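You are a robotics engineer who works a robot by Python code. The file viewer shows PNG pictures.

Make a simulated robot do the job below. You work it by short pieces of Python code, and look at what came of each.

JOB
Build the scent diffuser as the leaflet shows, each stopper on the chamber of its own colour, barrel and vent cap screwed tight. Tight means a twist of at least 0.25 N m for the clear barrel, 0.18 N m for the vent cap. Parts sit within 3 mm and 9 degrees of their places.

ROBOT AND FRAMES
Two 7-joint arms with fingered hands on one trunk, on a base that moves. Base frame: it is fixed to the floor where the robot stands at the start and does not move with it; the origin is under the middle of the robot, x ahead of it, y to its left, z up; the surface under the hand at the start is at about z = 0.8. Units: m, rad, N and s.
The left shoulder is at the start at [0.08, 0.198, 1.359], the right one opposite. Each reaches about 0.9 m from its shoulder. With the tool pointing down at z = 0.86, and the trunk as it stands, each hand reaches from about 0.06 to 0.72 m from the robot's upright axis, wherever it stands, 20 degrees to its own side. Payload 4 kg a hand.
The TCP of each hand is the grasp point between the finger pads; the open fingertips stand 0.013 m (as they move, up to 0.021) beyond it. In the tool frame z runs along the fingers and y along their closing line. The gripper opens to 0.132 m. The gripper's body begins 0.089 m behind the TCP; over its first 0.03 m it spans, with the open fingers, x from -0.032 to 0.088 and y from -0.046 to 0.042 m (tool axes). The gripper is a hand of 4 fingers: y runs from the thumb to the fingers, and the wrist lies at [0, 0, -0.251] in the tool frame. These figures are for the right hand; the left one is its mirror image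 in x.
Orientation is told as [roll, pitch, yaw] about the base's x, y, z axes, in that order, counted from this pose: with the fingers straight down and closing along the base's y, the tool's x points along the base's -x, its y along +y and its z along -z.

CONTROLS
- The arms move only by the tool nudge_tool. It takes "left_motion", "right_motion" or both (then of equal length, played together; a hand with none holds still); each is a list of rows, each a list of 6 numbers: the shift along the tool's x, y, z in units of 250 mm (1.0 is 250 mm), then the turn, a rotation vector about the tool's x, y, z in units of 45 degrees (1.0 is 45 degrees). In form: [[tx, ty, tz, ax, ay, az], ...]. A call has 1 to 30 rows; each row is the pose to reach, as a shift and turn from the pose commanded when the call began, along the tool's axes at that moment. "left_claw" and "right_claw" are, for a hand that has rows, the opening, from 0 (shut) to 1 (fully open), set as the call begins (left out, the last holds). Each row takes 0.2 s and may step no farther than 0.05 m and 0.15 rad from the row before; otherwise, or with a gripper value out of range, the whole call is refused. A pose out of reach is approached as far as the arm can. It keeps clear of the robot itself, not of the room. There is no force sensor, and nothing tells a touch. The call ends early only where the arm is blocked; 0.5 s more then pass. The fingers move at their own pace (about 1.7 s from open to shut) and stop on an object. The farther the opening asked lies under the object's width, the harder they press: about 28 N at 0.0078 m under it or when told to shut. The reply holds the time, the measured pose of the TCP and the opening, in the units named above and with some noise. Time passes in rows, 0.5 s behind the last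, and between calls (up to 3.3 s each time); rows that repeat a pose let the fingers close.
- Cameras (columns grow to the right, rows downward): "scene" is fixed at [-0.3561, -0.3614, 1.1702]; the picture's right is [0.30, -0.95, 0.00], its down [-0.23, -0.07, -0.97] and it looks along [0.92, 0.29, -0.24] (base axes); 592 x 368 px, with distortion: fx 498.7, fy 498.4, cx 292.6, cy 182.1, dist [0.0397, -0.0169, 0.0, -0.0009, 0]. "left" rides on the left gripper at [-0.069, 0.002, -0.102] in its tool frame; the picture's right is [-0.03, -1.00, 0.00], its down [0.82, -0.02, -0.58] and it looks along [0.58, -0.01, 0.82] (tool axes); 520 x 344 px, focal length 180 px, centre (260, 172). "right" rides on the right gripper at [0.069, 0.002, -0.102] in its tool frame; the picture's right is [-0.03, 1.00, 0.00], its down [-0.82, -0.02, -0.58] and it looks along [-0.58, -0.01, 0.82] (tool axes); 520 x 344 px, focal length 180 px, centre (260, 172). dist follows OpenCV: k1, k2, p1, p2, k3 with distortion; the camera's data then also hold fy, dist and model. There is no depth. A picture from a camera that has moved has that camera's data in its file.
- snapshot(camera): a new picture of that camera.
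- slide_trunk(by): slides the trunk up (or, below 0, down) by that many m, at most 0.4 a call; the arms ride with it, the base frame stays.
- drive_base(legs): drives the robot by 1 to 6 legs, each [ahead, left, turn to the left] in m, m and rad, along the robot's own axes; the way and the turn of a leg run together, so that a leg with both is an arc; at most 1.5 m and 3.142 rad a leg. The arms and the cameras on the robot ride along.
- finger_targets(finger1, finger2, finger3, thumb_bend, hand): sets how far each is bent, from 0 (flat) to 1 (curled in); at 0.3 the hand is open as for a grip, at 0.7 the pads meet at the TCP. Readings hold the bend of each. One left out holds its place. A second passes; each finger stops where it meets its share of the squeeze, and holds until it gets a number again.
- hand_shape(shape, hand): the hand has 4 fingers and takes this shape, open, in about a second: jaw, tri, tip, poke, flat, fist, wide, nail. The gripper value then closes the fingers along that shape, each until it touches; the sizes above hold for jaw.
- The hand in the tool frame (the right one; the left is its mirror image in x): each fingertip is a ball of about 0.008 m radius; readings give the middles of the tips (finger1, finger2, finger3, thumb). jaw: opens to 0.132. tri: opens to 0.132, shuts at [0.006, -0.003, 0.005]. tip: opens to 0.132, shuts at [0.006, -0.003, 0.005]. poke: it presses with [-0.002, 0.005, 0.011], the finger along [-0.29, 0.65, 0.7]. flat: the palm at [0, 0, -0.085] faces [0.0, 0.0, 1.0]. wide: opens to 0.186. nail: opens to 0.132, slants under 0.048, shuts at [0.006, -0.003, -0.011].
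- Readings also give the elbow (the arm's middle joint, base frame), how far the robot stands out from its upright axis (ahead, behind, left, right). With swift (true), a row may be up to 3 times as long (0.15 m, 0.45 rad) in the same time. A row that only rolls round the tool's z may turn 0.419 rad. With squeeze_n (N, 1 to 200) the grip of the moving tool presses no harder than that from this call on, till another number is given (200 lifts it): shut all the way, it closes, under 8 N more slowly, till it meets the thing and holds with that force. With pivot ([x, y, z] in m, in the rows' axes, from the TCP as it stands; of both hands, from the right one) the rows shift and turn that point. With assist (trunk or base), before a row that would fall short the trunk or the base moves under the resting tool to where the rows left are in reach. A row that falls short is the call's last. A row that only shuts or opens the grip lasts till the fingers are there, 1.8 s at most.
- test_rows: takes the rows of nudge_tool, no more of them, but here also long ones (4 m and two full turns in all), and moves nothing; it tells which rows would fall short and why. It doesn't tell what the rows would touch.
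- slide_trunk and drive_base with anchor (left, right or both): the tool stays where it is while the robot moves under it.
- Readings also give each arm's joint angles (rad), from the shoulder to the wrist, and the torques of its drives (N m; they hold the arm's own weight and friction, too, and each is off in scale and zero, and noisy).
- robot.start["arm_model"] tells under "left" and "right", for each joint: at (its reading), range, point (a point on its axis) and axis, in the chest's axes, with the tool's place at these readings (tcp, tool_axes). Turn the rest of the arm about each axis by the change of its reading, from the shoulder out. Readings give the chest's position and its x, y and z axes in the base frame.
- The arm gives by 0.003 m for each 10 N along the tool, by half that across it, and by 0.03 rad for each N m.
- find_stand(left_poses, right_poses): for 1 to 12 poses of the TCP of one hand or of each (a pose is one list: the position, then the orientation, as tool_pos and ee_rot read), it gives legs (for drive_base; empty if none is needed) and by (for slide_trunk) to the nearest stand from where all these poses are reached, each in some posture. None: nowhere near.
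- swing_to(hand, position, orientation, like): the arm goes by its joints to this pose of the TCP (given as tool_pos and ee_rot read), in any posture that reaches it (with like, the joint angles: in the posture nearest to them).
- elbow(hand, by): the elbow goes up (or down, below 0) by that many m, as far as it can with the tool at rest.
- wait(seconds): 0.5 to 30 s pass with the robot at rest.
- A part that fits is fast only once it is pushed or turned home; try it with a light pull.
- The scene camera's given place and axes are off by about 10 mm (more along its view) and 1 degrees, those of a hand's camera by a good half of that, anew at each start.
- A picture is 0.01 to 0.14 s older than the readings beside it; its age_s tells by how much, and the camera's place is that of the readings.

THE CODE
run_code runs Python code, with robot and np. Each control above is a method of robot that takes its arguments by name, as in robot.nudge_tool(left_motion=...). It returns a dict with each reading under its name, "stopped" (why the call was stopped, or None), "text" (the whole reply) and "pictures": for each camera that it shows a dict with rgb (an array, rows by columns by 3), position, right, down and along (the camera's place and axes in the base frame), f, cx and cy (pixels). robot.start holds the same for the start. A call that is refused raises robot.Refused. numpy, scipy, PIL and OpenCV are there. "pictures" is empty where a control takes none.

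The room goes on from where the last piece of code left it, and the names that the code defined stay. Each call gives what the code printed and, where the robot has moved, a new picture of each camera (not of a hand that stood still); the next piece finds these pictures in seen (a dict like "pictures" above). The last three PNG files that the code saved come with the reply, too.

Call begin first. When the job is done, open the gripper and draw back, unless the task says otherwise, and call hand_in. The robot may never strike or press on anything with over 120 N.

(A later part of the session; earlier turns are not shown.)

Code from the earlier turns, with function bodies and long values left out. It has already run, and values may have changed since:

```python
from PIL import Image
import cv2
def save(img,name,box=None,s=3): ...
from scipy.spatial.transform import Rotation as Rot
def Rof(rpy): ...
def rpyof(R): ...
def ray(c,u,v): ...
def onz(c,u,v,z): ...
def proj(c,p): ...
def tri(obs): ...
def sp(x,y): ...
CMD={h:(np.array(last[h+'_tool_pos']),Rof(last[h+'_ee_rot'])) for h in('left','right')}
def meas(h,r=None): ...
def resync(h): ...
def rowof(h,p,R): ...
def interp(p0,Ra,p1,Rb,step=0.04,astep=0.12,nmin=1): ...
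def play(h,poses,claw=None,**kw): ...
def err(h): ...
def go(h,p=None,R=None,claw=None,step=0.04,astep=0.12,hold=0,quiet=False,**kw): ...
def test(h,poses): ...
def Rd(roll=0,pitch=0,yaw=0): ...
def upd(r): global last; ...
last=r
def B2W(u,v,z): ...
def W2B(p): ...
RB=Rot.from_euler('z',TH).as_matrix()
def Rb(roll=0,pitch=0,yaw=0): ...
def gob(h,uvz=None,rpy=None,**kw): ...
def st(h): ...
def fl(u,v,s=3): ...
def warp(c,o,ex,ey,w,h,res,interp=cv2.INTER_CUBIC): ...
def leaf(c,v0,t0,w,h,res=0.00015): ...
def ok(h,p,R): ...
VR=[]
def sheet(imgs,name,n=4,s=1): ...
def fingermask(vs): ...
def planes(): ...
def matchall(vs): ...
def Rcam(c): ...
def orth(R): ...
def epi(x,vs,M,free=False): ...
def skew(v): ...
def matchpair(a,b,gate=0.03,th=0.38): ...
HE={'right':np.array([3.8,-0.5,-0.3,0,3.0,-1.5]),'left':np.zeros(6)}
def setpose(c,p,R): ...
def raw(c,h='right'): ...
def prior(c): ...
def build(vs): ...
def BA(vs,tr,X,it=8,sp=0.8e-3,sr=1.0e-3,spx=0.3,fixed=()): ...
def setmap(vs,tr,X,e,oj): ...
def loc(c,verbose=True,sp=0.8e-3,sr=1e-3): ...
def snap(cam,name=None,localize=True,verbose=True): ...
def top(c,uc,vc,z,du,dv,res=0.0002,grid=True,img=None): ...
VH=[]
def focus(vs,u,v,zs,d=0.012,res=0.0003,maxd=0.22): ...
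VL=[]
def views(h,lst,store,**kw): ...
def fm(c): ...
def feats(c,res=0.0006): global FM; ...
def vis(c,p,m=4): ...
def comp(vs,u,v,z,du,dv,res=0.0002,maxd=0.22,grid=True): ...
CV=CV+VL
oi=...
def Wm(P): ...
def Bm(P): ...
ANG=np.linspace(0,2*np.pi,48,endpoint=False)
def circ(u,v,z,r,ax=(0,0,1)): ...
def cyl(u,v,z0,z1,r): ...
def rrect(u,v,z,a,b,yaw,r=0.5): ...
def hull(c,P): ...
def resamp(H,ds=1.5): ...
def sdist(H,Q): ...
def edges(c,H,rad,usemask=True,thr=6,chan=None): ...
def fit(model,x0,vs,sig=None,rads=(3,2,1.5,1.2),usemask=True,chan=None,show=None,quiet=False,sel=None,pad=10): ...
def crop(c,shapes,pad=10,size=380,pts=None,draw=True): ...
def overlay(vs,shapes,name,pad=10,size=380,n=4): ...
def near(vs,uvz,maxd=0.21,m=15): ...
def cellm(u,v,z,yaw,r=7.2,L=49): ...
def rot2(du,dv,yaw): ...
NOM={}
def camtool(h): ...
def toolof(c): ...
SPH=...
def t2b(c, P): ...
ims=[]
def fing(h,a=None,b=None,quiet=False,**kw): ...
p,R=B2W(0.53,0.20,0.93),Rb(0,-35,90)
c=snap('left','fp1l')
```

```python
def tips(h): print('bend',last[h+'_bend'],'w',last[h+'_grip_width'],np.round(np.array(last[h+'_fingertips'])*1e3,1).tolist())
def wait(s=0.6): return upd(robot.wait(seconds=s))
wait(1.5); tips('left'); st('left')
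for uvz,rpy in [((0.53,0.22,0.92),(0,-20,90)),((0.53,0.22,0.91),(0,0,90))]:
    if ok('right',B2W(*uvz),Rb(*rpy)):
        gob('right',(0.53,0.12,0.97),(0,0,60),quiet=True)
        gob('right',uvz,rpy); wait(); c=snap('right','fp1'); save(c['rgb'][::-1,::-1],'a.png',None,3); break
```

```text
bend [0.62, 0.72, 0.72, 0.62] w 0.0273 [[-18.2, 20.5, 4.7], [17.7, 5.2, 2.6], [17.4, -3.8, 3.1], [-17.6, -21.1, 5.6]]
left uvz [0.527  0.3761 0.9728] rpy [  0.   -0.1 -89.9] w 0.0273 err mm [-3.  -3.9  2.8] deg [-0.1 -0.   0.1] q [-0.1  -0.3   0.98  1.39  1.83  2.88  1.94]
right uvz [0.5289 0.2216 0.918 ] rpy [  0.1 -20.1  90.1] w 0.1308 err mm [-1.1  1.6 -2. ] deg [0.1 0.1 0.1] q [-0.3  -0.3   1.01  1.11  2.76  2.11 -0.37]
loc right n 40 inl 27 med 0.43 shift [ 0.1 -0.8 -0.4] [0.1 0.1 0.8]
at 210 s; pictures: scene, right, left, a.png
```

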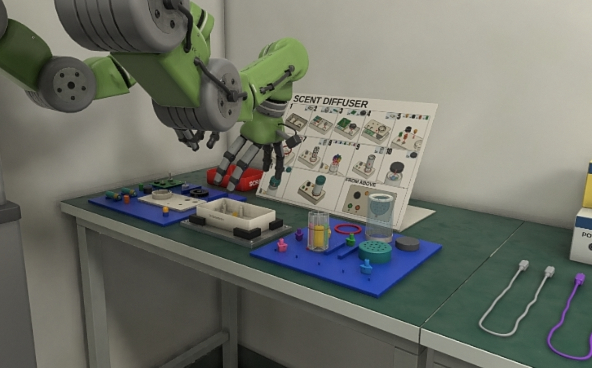

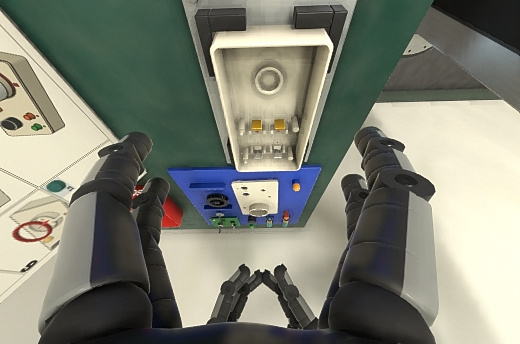

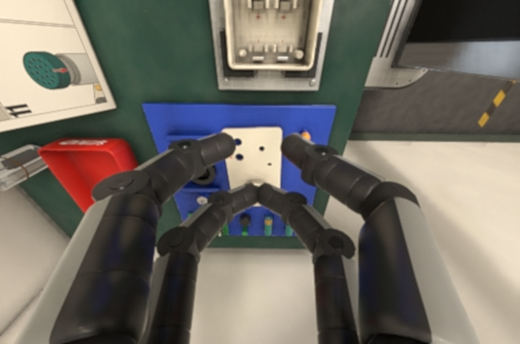

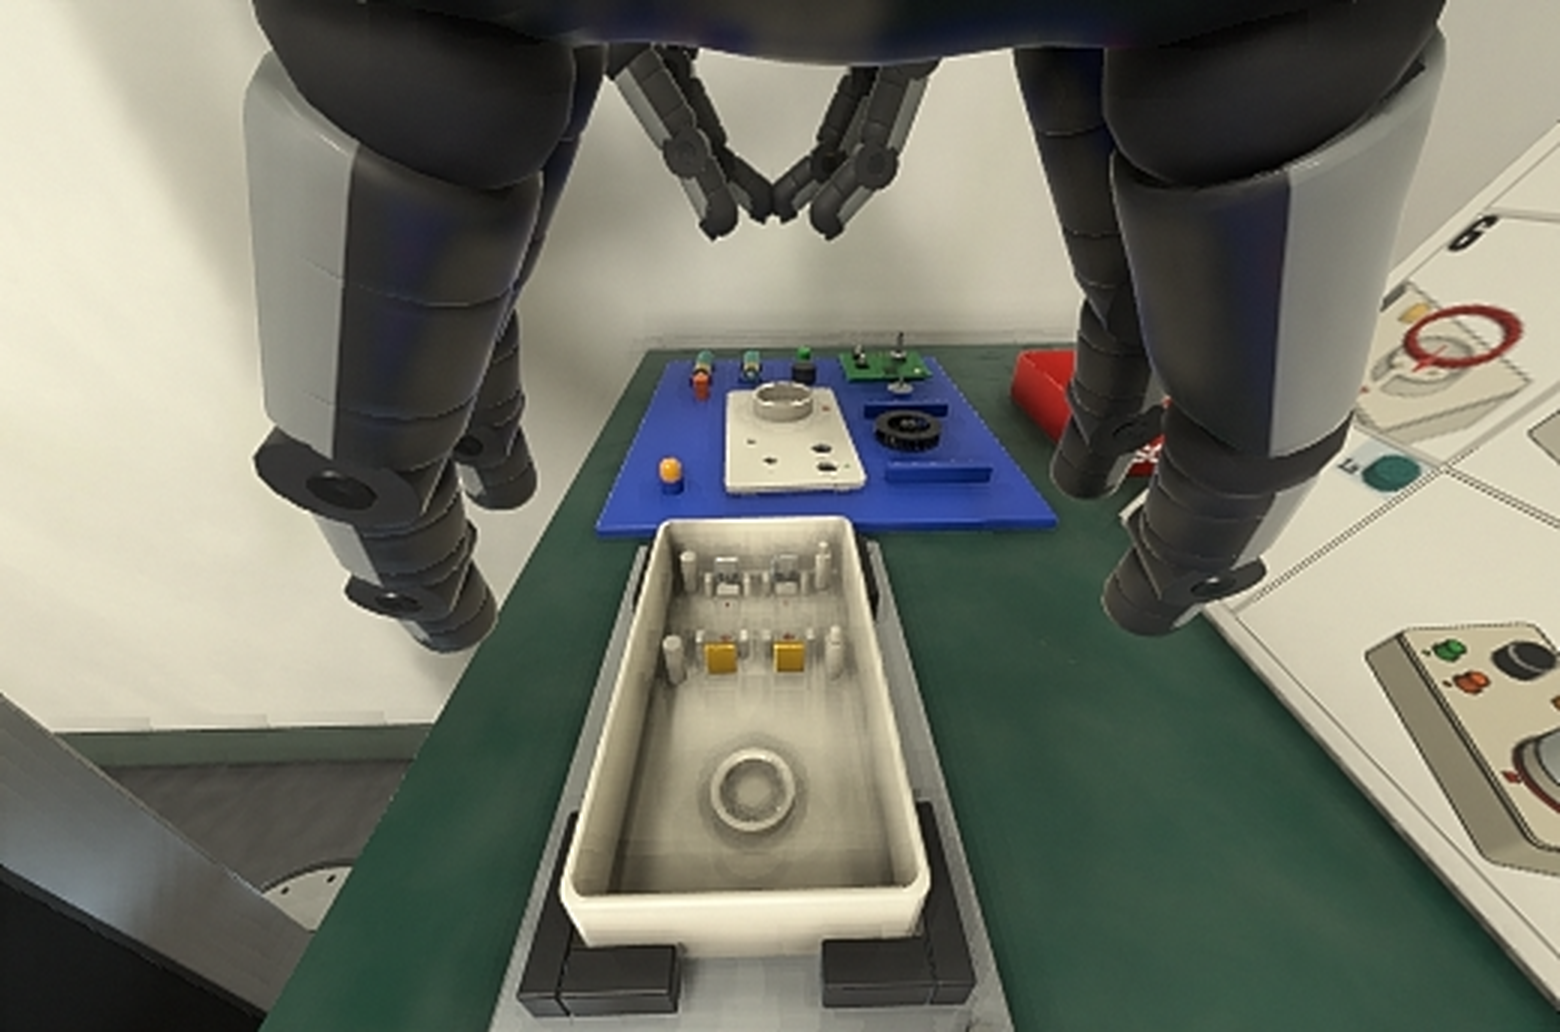

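```python
gob('left',(0.53,0.36,0.90),(0,0,270)); wait(); st('left')
def side(c,h,xpl,res=0.00015,w=0.15,hh=0.10):
    p,R=meas(h)
    im=np.ascontiguousarray(warp(c,p+R@np.array([xpl,-w/2,-0.08]),R[:,1],R[:,2],w,hh,res,cv2.INTER_LANCZOS4))
    for y in range(-70,71,10):
        x=int((y*1e-3+w/2)/res); cv2.line(im,(x,0),(x,im.shape[0]),(255,0,255),1); cv2.putText(im,str(y),(x+2,12),0,0.45,(255,0,255),1)
    for z in range(-70,21,10):
        y=int((z*1e-3+0.08)/res); cv2.line(im,(0,y),(im.shape[1],y),(255,0,255),1); cv2.putText(im,str(z),(2,y-2),0,0.45,(255,0,255),1)
    return im
c=snap('right','fp2'); ims=[side(c,'left',-0.018)]
fing('left',finger2=0.5,finger3=0.5,quiet=True); wait(1)
fing('left',finger2=1.0,quiet=True); wait(3); tips('left')
fing('left',finger3=1.0,quiet=True); wait(3); tips('left')
c=snap('right','fp3'); ims.append(side(c,'left',-0.018))
sheet(ims,'a.png',1); print(last['text'])
```

```text
left uvz [0.5282 0.358  0.8991] rpy [ -0.1  -0.1 -89.9] w 0.0273 err mm [-1.8 -2.  -0.9] deg [-0.1  0.1  0.1] q [-0.15 -0.09  0.46  1.6   2.1   2.57  2.26]
left uvz [0.5271 0.3573 0.8992] rpy [  0.   -0.1 -89.9] w 0.0273 err mm [-2.9 -2.7 -0.8] deg [-0.1 -0.   0.1] q [-0.15 -0.09  0.46  1.6   2.1   2.57  2.26]
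loc right n 43 inl 29 med 0.4 shift [ 0.1 -0.8 -0.4] [0.3 0.2 0.4]
bend [0.62, 1.0, 0.5, 0.63] w 0.0197 [[-18.2, 20.5, 4.7], [18.3, -22.0, -43.9], [17.7, -40.4, 5.2], [-17.8, -13.3, -2.1]]
bend [0.62, 1.0, 0.84, 0.63] w 0.0203 [[-18.2, 20.5, 4.7], [18.0, -20.1, -45.1], [18.0, 10.7, -17.9], [-17.6, -14.2, -1.6]]
loc right n 36 inl 27 med 0.38 shift [-0.1 -1.  -0.4] [ 0.1 -0.   0.5]
clock: 222.5
left_tool_pos: [0.6145, 0.1664, 0.8994]
left_ee_rot: [0.0, -0.001, -1.901]
left_grip_width: 0.0203
left_shape: fingers
left_bend: [0.62, 1.0, 0.84, 0.63]
left_fingertips: [[-0.0182, 0.0205, 0.0047], [0.018, -0.0201, -0.0451], [0.018, 0.0107, -0.0179], [-0.0176, -0.0142, -0.0016]]
left_joint angles: [-0.152, -0.093, 0.459, 1.599, 2.103, 2.569, 2.265]
left_joint torques: [-0.31, 8.8, 9.78, 7.08, 0.17, 0.26, 0.09]
left_elbow: [0.3511, 0.3084, 1.0707]
right_tool_pos: [0.5723, 0.037, 0.9181]
right_ee_rot: [0.002, -0.35, 1.239]
right_grip_width: 0.1308
right_shape: jaw
right_bend: [0.3, 0.3, 0.3, 0.3]
right_fingertips: [[0.0177, 0.0743, 0.005], [-0.0183, 0.0744, 0.005], [-0.0184, -0.0744, 0.0046], [0.0187, -0.074, 0.0053]]
right_joint angles: [-0.298, -0.302, 1.014, 1.107, 2.756, 2.114, -0.372]
right_joint torques: [-0.18, 8.73, 12.29, 6.73, 0.37, 0.15, -0.03]
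right_elbow: [0.2389, -0.0323, 1.1133]
trunk travel left (down, up): [-0.788, 0.052]
robot x, y, heading: [0.1451, 0.1875, -0.343]
stands out: [0.539, 0.275, 0.275, 0.282]
chest position: [0.1457, 0.1851, 1.3778]
chest axes: [[0.9418, -0.3362, -0.0018], [0.3362, 0.9418, -0.0002], [0.0018, -0.0005, 1.0]]
at 222 s; pictures: scene, left, a.png
```

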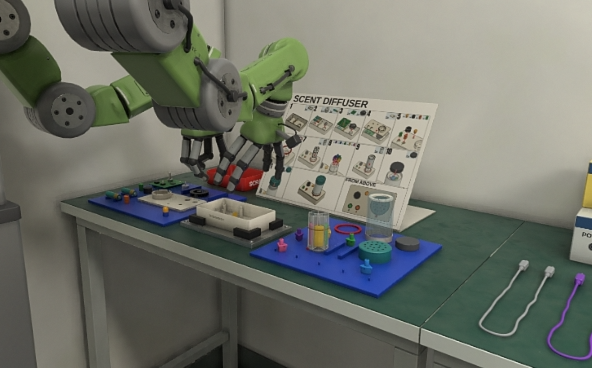

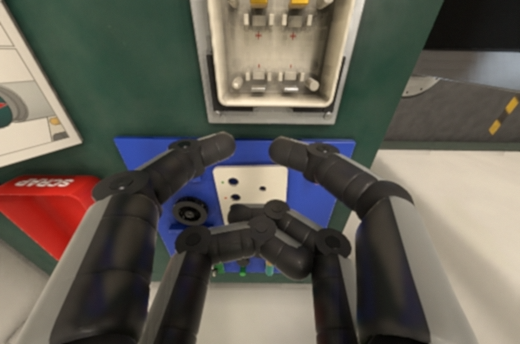

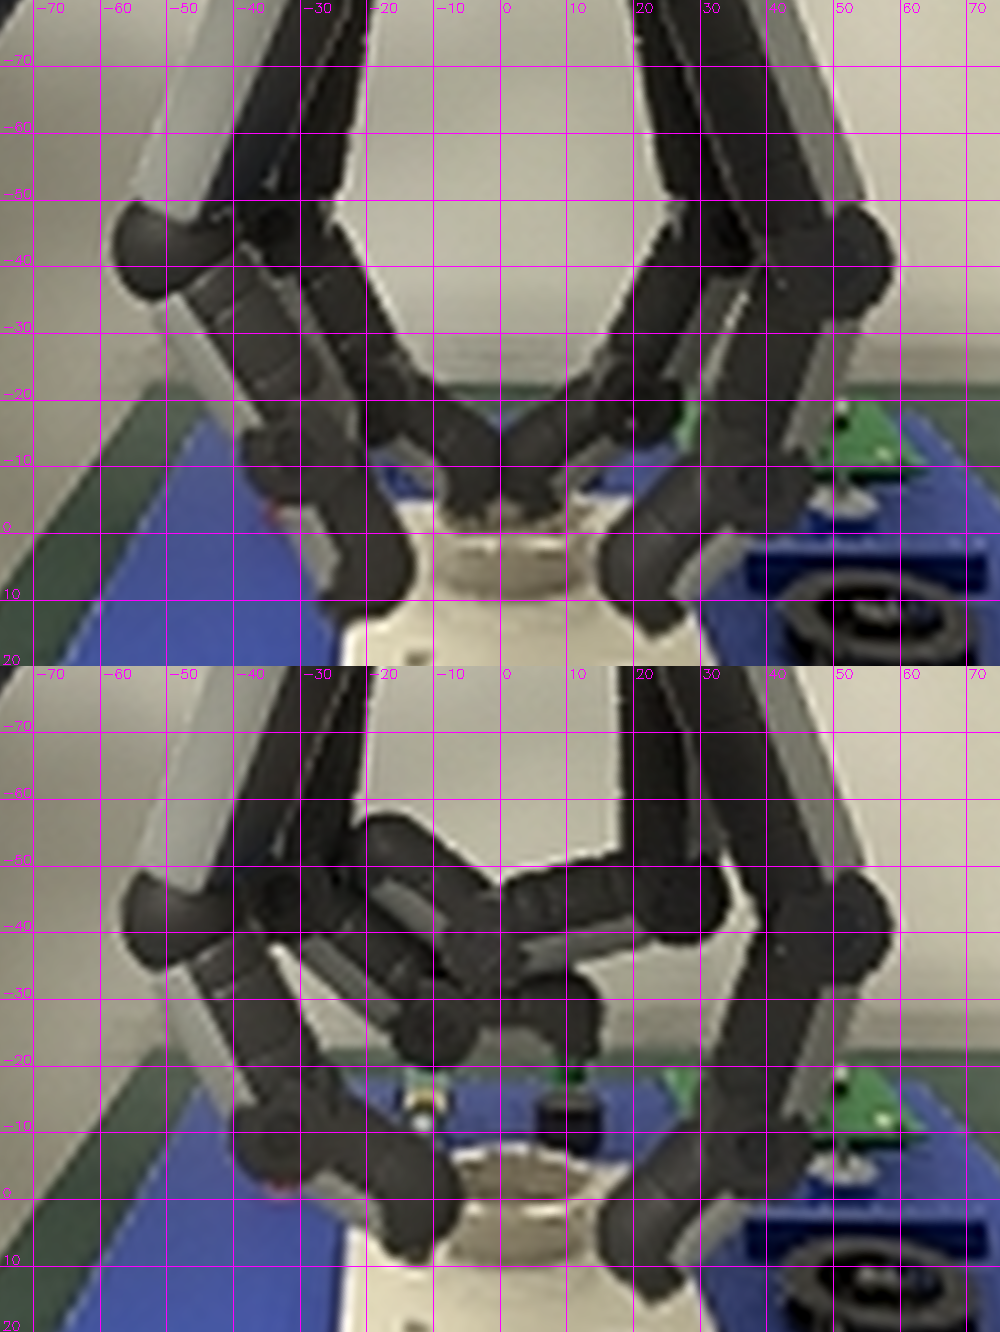

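```python
fing('left',finger3=0.4,quiet=True); wait(2)
upd(robot.hand_shape(shape='jaw',hand='left')); wait(2); tips('left')
ims=[]
for w in (0.02,0.0145):
    go('left',claw=w/0.132,hold=2,quiet=True); wait(1); tips('left')
    c=snap('right',verbose=False); ims.append(side(c,'left',-0.018,0.00018))
fing('left',0.65,0.4,quiet=True); wait(2); tips('left')
c=snap('right',verbose=False); ims.append(side(c,'left',-0.018,0.00018))
fing('left',finger1=0.55,thumb_bend=0.75,quiet=True); wait(2); tips('left')
c=snap('right',verbose=False); ims.append(side(c,'left',-0.018,0.00018))
sheet(ims,'a.png',2)
save(c['rgb'][::-1,::-1],'b.png',(205,160,305,240),14)
```

```text
bend [0.3, 0.3, 0.3, 0.3] w 0.1313 [[-19.0, 73.7, 5.1], [18.1, 74.4, 4.6], [17.9, -73.4, 5.3], [-18.6, -74.0, 5.1]]
bend [0.64, 0.64, 0.64, 0.64] w 0.0201 [[-17.4, 16.6, 5.9], [19.2, 17.7, 5.1], [18.1, -18.1, 4.4], [-17.8, -18.1, 4.5]]
bend [0.65, 0.66, 0.65, 0.65] w 0.0143 [[-17.1, 14.8, 6.0], [18.5, 15.3, 4.6], [17.5, -16.8, 5.5], [-17.6, -14.5, 4.7]]
bend [0.65, 0.4, 0.4, 0.65] w 0.0173 [[-18.9, 15.9, 5.4], [17.7, 57.7, 6.9], [17.8, -56.6, 4.7], [-18.1, -17.0, 4.8]]
bend [0.55, 0.4, 0.4, 0.75] w 0.0172 [[-18.4, 31.6, 5.9], [17.7, 57.7, 6.9], [17.8, -56.6, 4.7], [-18.2, 1.4, -1.3]]
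at 241 s; pictures: scene, left, a.png, b.png
```

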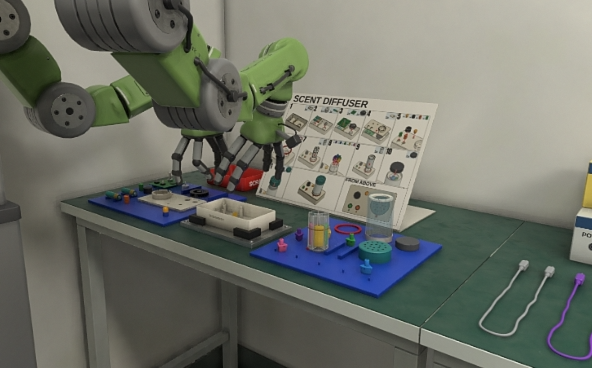

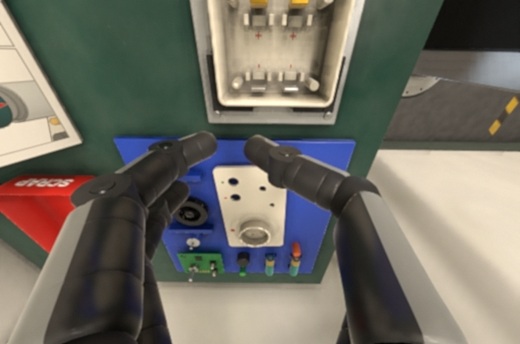

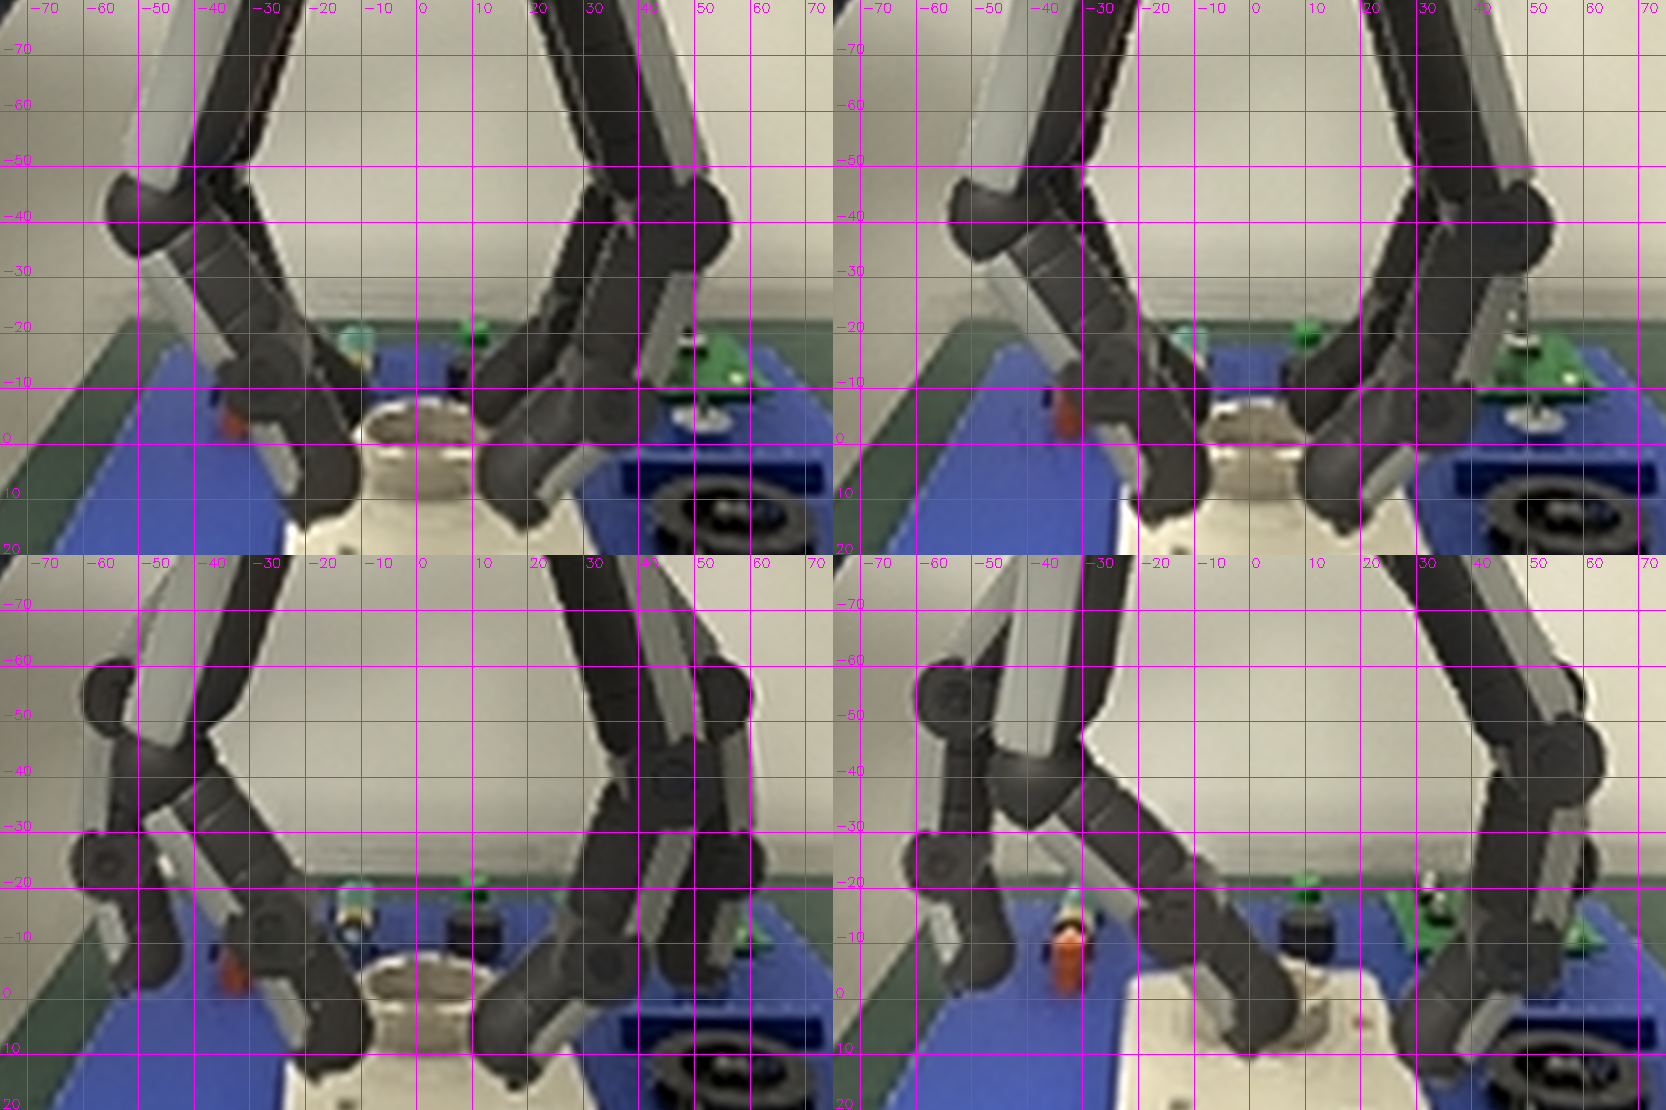

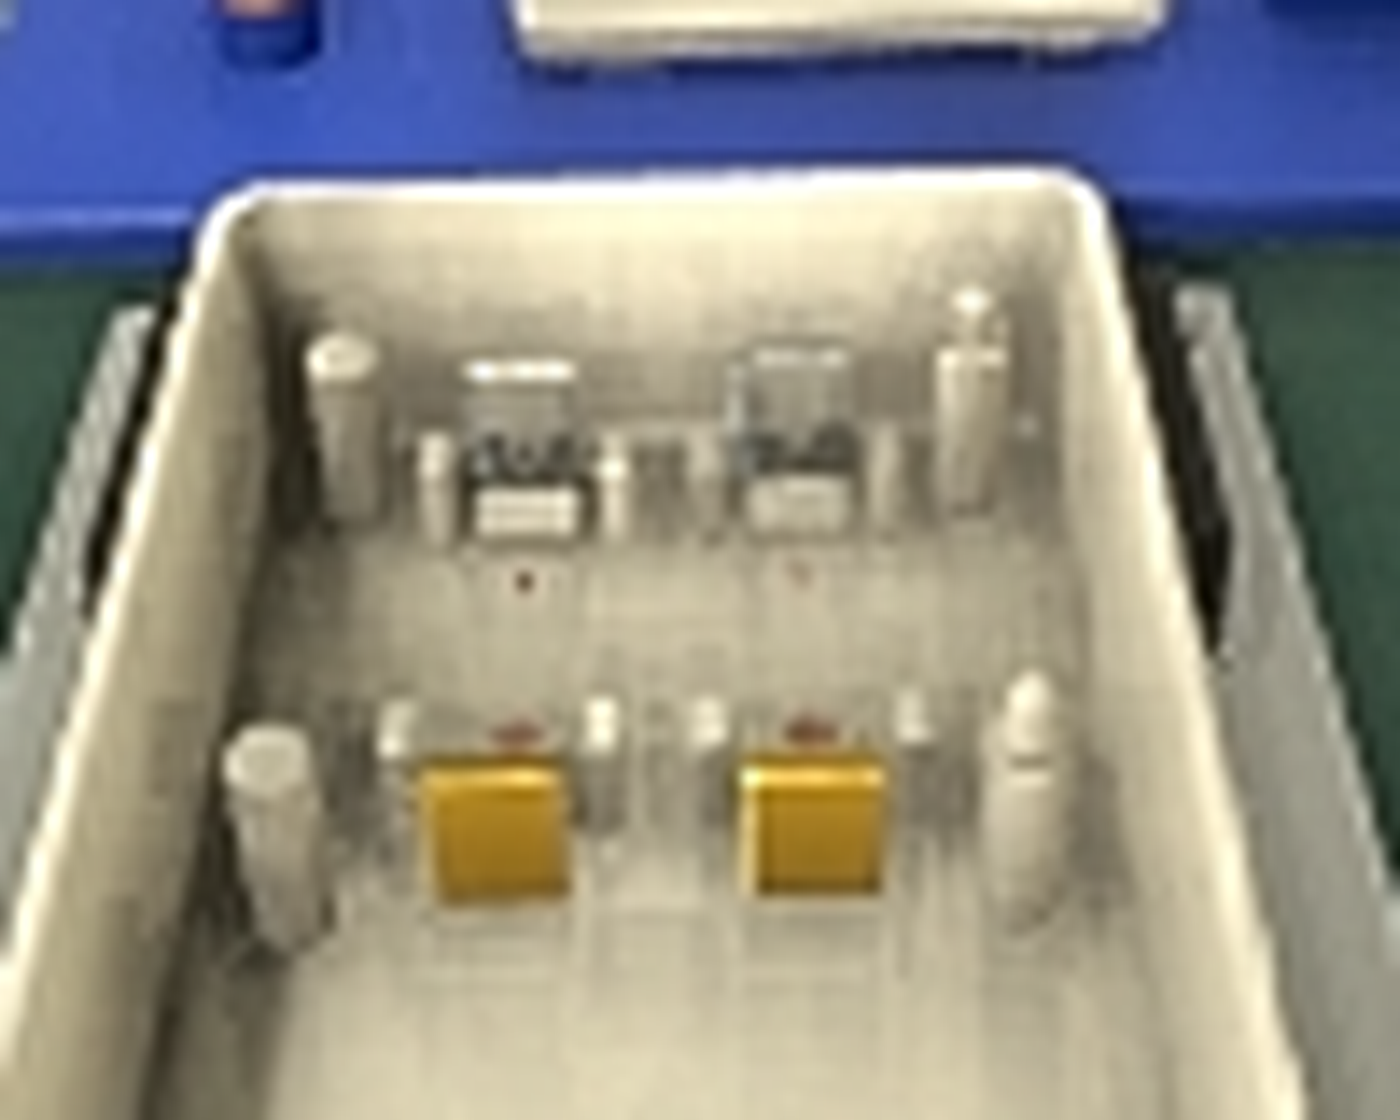

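```python
fing('left',0.5,0.5,quiet=True); wait(1.5); tips('left')
fing('left',finger2=0.95,quiet=True); wait(2.5); tips('left')
fing('left',finger3=0.8,quiet=True); wait(2); tips('left')
fing('left',0.6,quiet=True); wait(1); tips('left')
fing('left',0.66,quiet=True); wait(1); tips('left')
c=snap('right',verbose=False); ims=[side(c,'left',-0.018,0.00018)]
fing('left',0.7,quiet=True); wait(1); tips('left')
c=snap('right',verbose=False); ims+=[side(c,'left',-0.018,0.00018)]
sheet(ims,'a.png',2)
```

```text
bend [0.5, 0.5, 0.5, 0.5] w 0.0667 [[-18.0, 40.6, 5.8], [17.5, 41.6, 4.5], [18.3, -41.0, 4.6], [-18.3, -40.6, 5.0]]
bend [0.5, 0.95, 0.5, 0.43] w 0.0541 [[-18.0, 40.6, 5.8], [18.2, -20.4, -34.8], [18.3, -41.0, 4.6], [-18.1, -27.6, -3.1]]
bend [0.5, 0.94, 0.75, 0.43] w 0.0566 [[-18.0, 40.6, 5.8], [17.8, -17.6, -35.8], [17.8, -1.8, -3.8], [-18.3, -29.8, -1.2]]
bend [0.6, 0.94, 0.75, 0.61] w 0.0266 [[-18.0, 25.2, 4.9], [17.8, -17.6, -35.8], [17.8, -1.8, -3.8], [-18.0, -17.1, -1.4]]
bend [0.66, 0.94, 0.75, 0.67] w 0.009 [[-18.5, 15.0, 5.0], [17.8, -17.6, -35.8], [17.8, -1.8, -3.8], [-17.3, -8.0, -0.7]]
bend [0.68, 0.94, 0.75, 0.72] w 0.0001 [[-17.8, 10.0, 5.5], [17.8, -17.6, -35.8], [17.8, -1.8, -3.8], [-17.8, -2.3, -0.2]]
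at 256 s; pictures: scene, left, a.png
```

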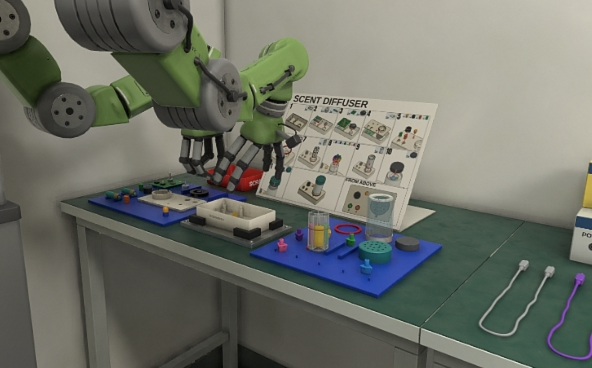

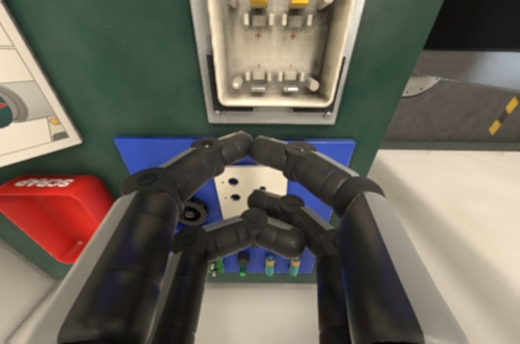

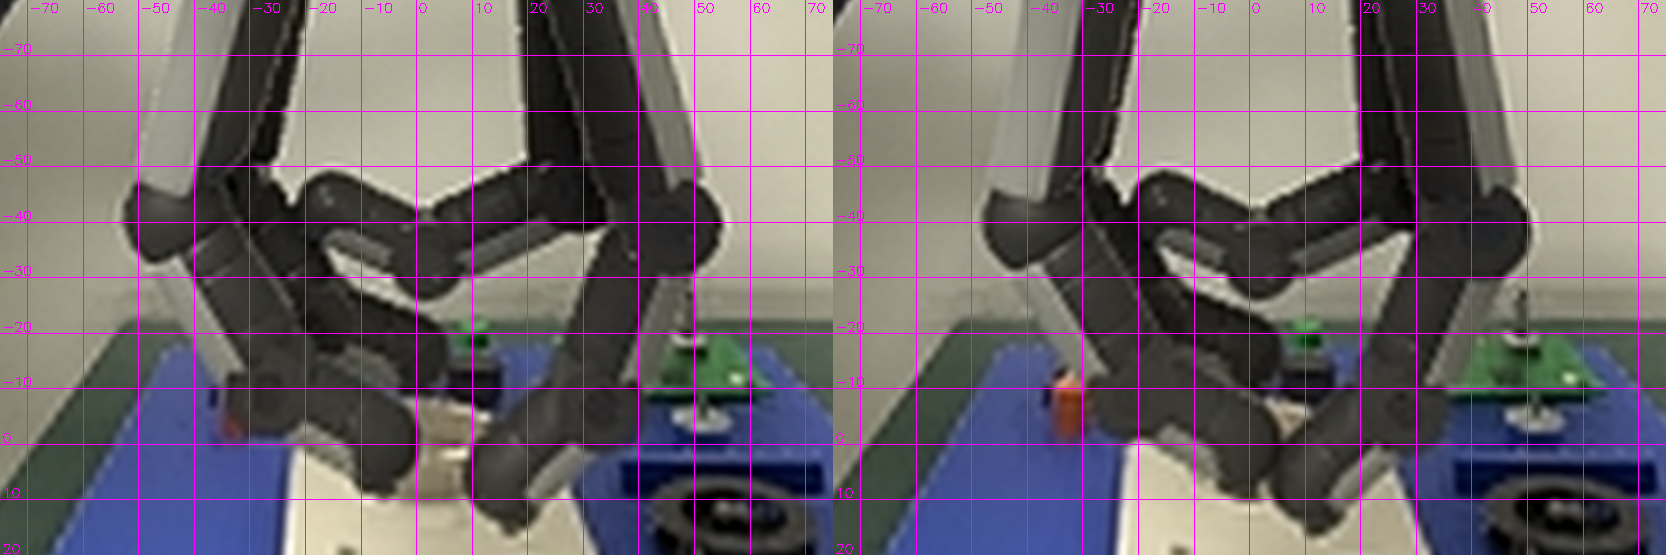

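```python
fing('left',0.6,quiet=True,finger3=0.5); wait(1.5)
fing('left',finger2=0.5,quiet=True); wait(2.5); tips('left')
fing('left',finger3=0.95,quiet=True); wait(2.5); tips('left')
fing('left',finger2=0.7,quiet=True); wait(2); tips('left')
fing('left',0.66,quiet=True); wait(1); tips('left')
c=snap('right',verbose=False); ims=[side(c,'left',-0.018,0.00018)]
fing('left',finger2=0.76,quiet=True); wait(1); tips('left')
fing('left',finger2=0.82,quiet=True); wait(1); tips('left')
c=snap('right',verbose=False); ims+=[side(c,'left',-0.018,0.00018)]
sheet(ims,'a.png',2)
```

```text
bend [0.6, 0.5, 0.5, 0.59] w 0.0341 [[-17.8, 24.4, 4.9], [17.9, 41.0, 5.2], [18.4, -41.0, 5.7], [-18.0, -24.7, 5.1]]
bend [0.6, 0.5, 0.95, 0.61] w 0.0257 [[-17.8, 24.4, 4.9], [17.9, 41.0, 5.2], [17.6, 21.0, -34.6], [-17.6, -16.7, -2.6]]
bend [0.6, 0.68, 0.95, 0.62] w 0.0267 [[-17.8, 24.4, 4.9], [17.7, 10.9, 6.0], [18.1, 19.6, -34.9], [-18.1, -16.9, -1.1]]
bend [0.66, 0.68, 0.95, 0.67] w 0.0079 [[-18.2, 14.8, 5.4], [17.7, 10.9, 6.0], [18.1, 19.6, -34.9], [-17.8, -7.0, -0.9]]
bend [0.66, 0.73, 0.95, 0.67] w 0.0079 [[-18.2, 14.8, 5.4], [17.8, 2.4, 0.6], [18.4, 19.4, -36.6], [-17.8, -7.0, -0.9]]
bend [0.66, 0.78, 0.96, 0.67] w 0.0079 [[-18.2, 14.8, 5.4], [18.3, -3.1, -6.6], [17.9, 18.2, -36.6], [-17.8, -7.0, -0.9]]
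at 275 s; pictures: scene, left, a.png
```

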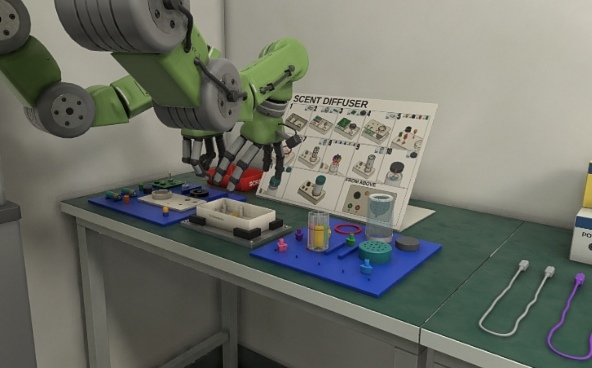

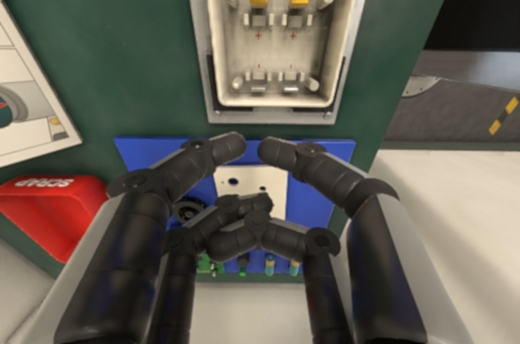

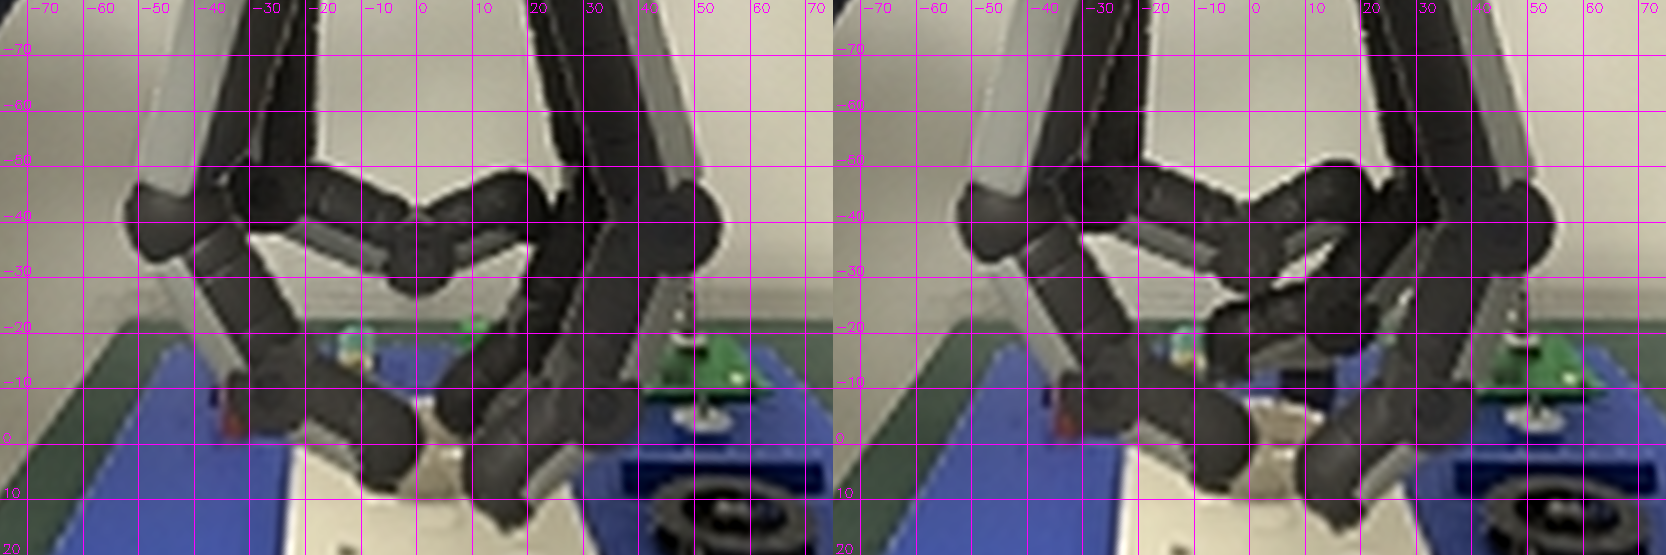

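```python
fing('left',0.6,quiet=True,finger2=0.5); wait(1.5)
fing('left',finger3=0.5,quiet=True); wait(2.5)
ims=[]
for a,b in [(0.64,0.0),(0.45,0.15),(0.15,0.0),(0.0,0.0)]:
    fing('left',a,b,quiet=True); wait(2.5); tips('left')
    c=snap('right',verbose=False)
    p,R=meas('left'); res=0.0003;w=0.27;hh=0.11
    im=np.ascontiguousarray(warp(c,p+R@np.array([-0.018,-w/2,-0.09]),R[:,1],R[:,2],w,hh,res,cv2.INTER_LANCZOS4))
    for y in range(-120,121,20):
        x=int((y*1e-3+w/2)/res); cv2.line(im,(x,0),(x,im.shape[0]),(255,0,255),1); cv2.putText(im,str(y),(x+2,12),0,0.45,(255,0,255),1)
    for z in range(-80,21,20):
        y=int((z*1e-3+0.09)/res); cv2.line(im,(0,y),(im.shape[1],y),(255,0,255),1); cv2.putText(im,str(z),(2,y-2),0,0.45,(255,0,255),1)
    ims.append(im)
sheet(ims,'a.png',2)
cs=[VL[i] for i in(10,11,29)]+[c]
save(VL[29]['rgb'],'b.png',None,2)
print(Bm(onz(VL[29],200,230,0.805)),Bm(onz(VL[29],340,231,0.805)))
```

```text
bend [0.64, 0.0, 0.0, 0.64] w 0.02 [[-17.7, 18.4, 5.4], [18.2, 101.5, -11.5], [17.8, -102.6, -12.4], [-17.4, -17.4, 3.9]]
bend [0.45, 0.15, 0.15, 0.41] w 0.0788 [[-17.9, 49.8, 5.7], [17.6, 91.1, -3.4], [18.6, -90.3, -2.5], [-17.8, -45.0, 5.6]]
bend [0.15, 0.0, 0.0, 0.12] w 0.1641 [[-18.2, 90.2, -3.4], [17.4, 104.2, -13.0], [18.0, -101.9, -13.7], [-18.2, -88.9, -2.5]]
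bend [0.0, 0.0, 0.0, 0.0] w 0.1866 [[-18.2, 103.2, -13.0], [17.4, 104.2, -13.0], [18.0, -101.9, -13.7], [-18.2, -98.3, -11.0]]
[607.1334 724.7645 805.    ] [401.85   721.6211 805.    ]
at 296 s; pictures: scene, left, a.png, b.png
```

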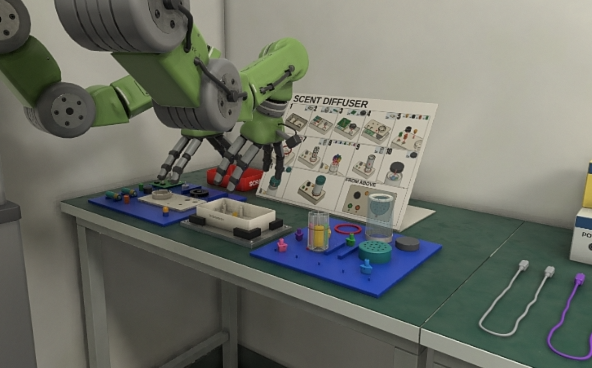

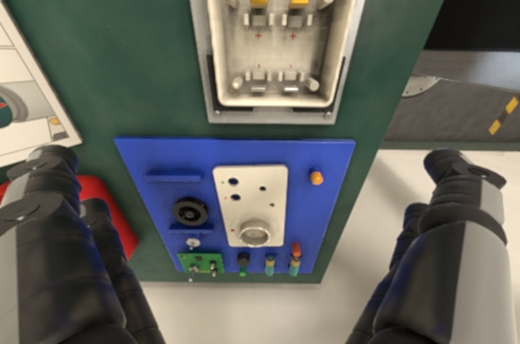

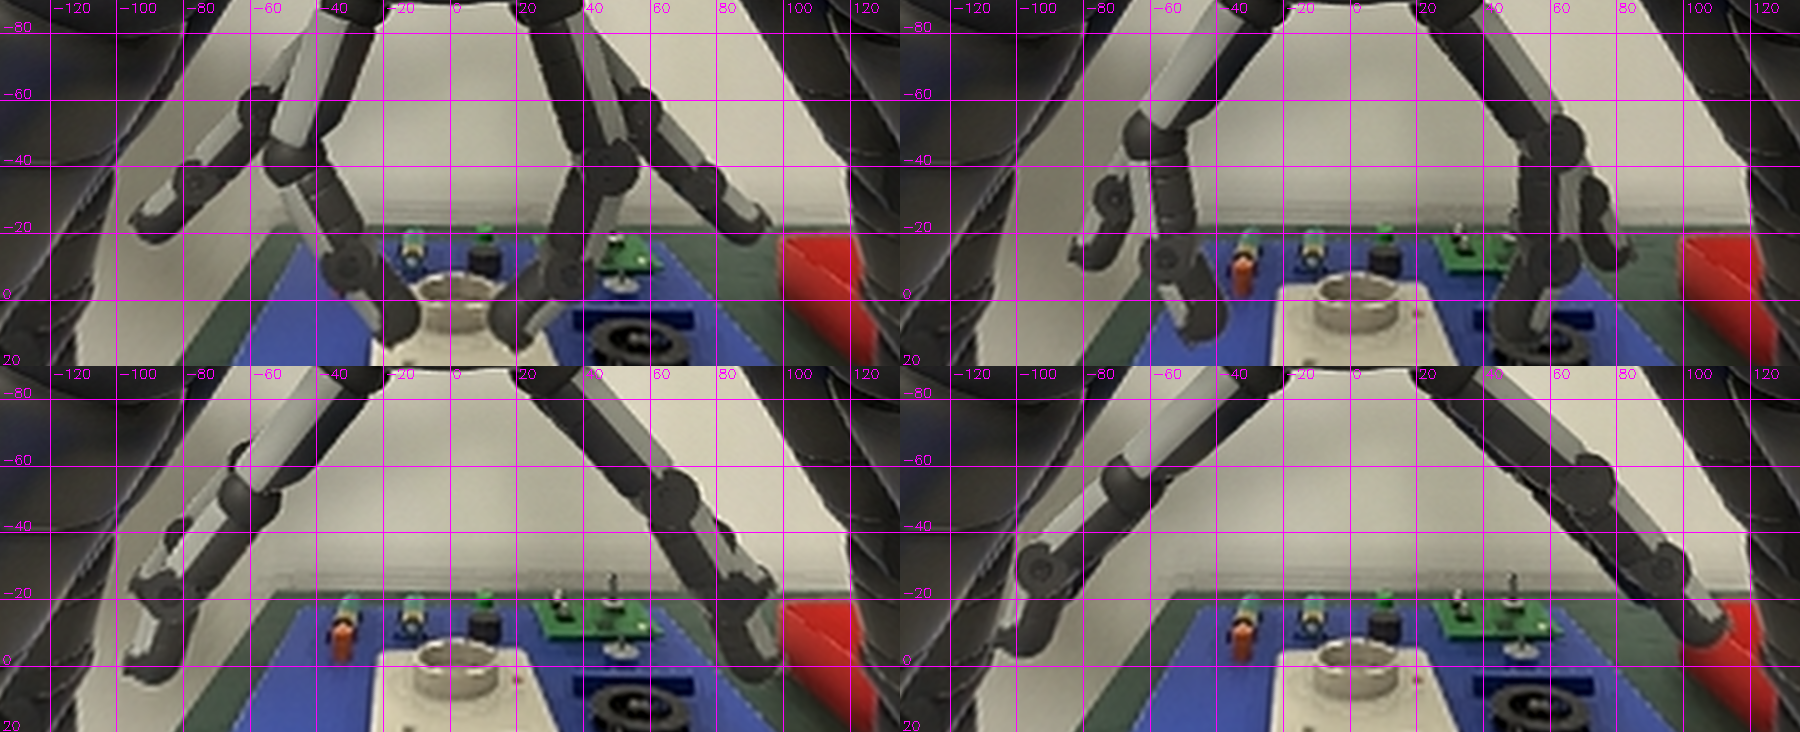

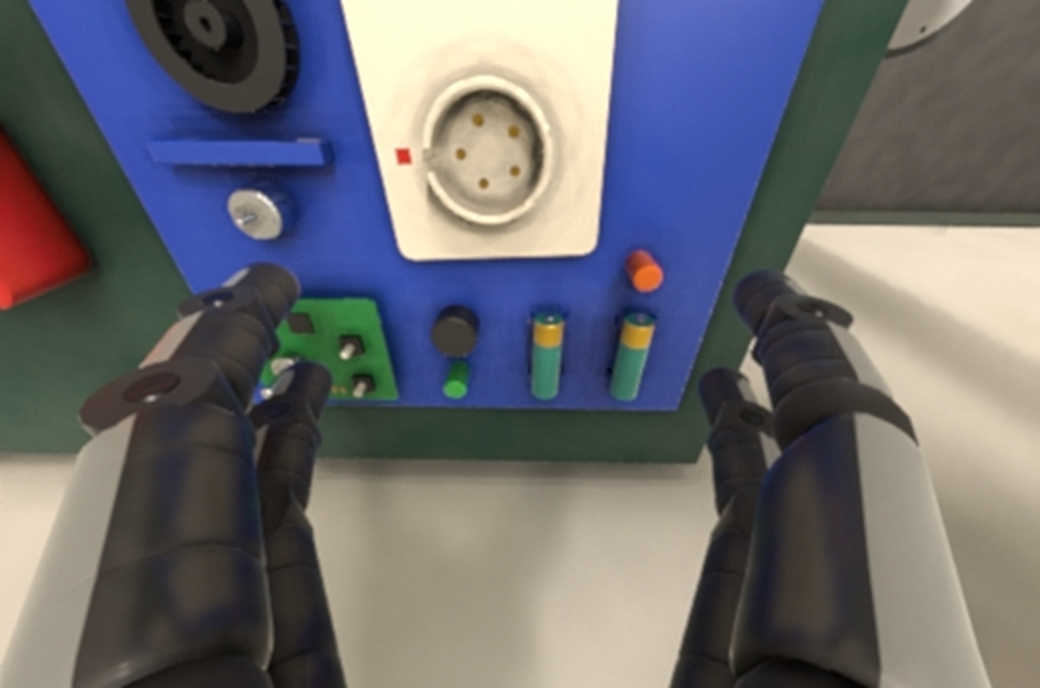

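```python
Image.fromarray(comp(VR,0.55,-0.01,0.815,0.28,0.29,0.00025,0.31)).save('a.png')
def housem(x): return [rrect(x[0],x[1],x[2],x[3],x[4],x[5],5),rrect(x[0],x[1],x[2],x[3]-2*x[6],x[4]-2*x[6],x[5],3)]
HOU=fit(lambda x:housem(x)[:1],[515,250.5,846,88,156,0,2.5],VH,show='b.png',rads=(2,1.5,1.2))
RING=fit(lambda x:[circ(x[0],x[1],x[2],x[3]),circ(x[0],x[1],x[2],x[4])],[515.2,214.9,821,13.5,10.5],near(VH,(515,215,820)),show='c.png',rads=(1.5,1.2),chan=[(1,1,1),(-1,-1,-1)])
```

```text
fit [515.25 251.25 845.9   87.56 155.52   0.05   2.5 ] n 2897 med 0.22
fit [515.35 215.31 820.19  13.39  10.39] n 1026 med 0.2
at 296 s; pictures: a.png, b.png, c.png
```

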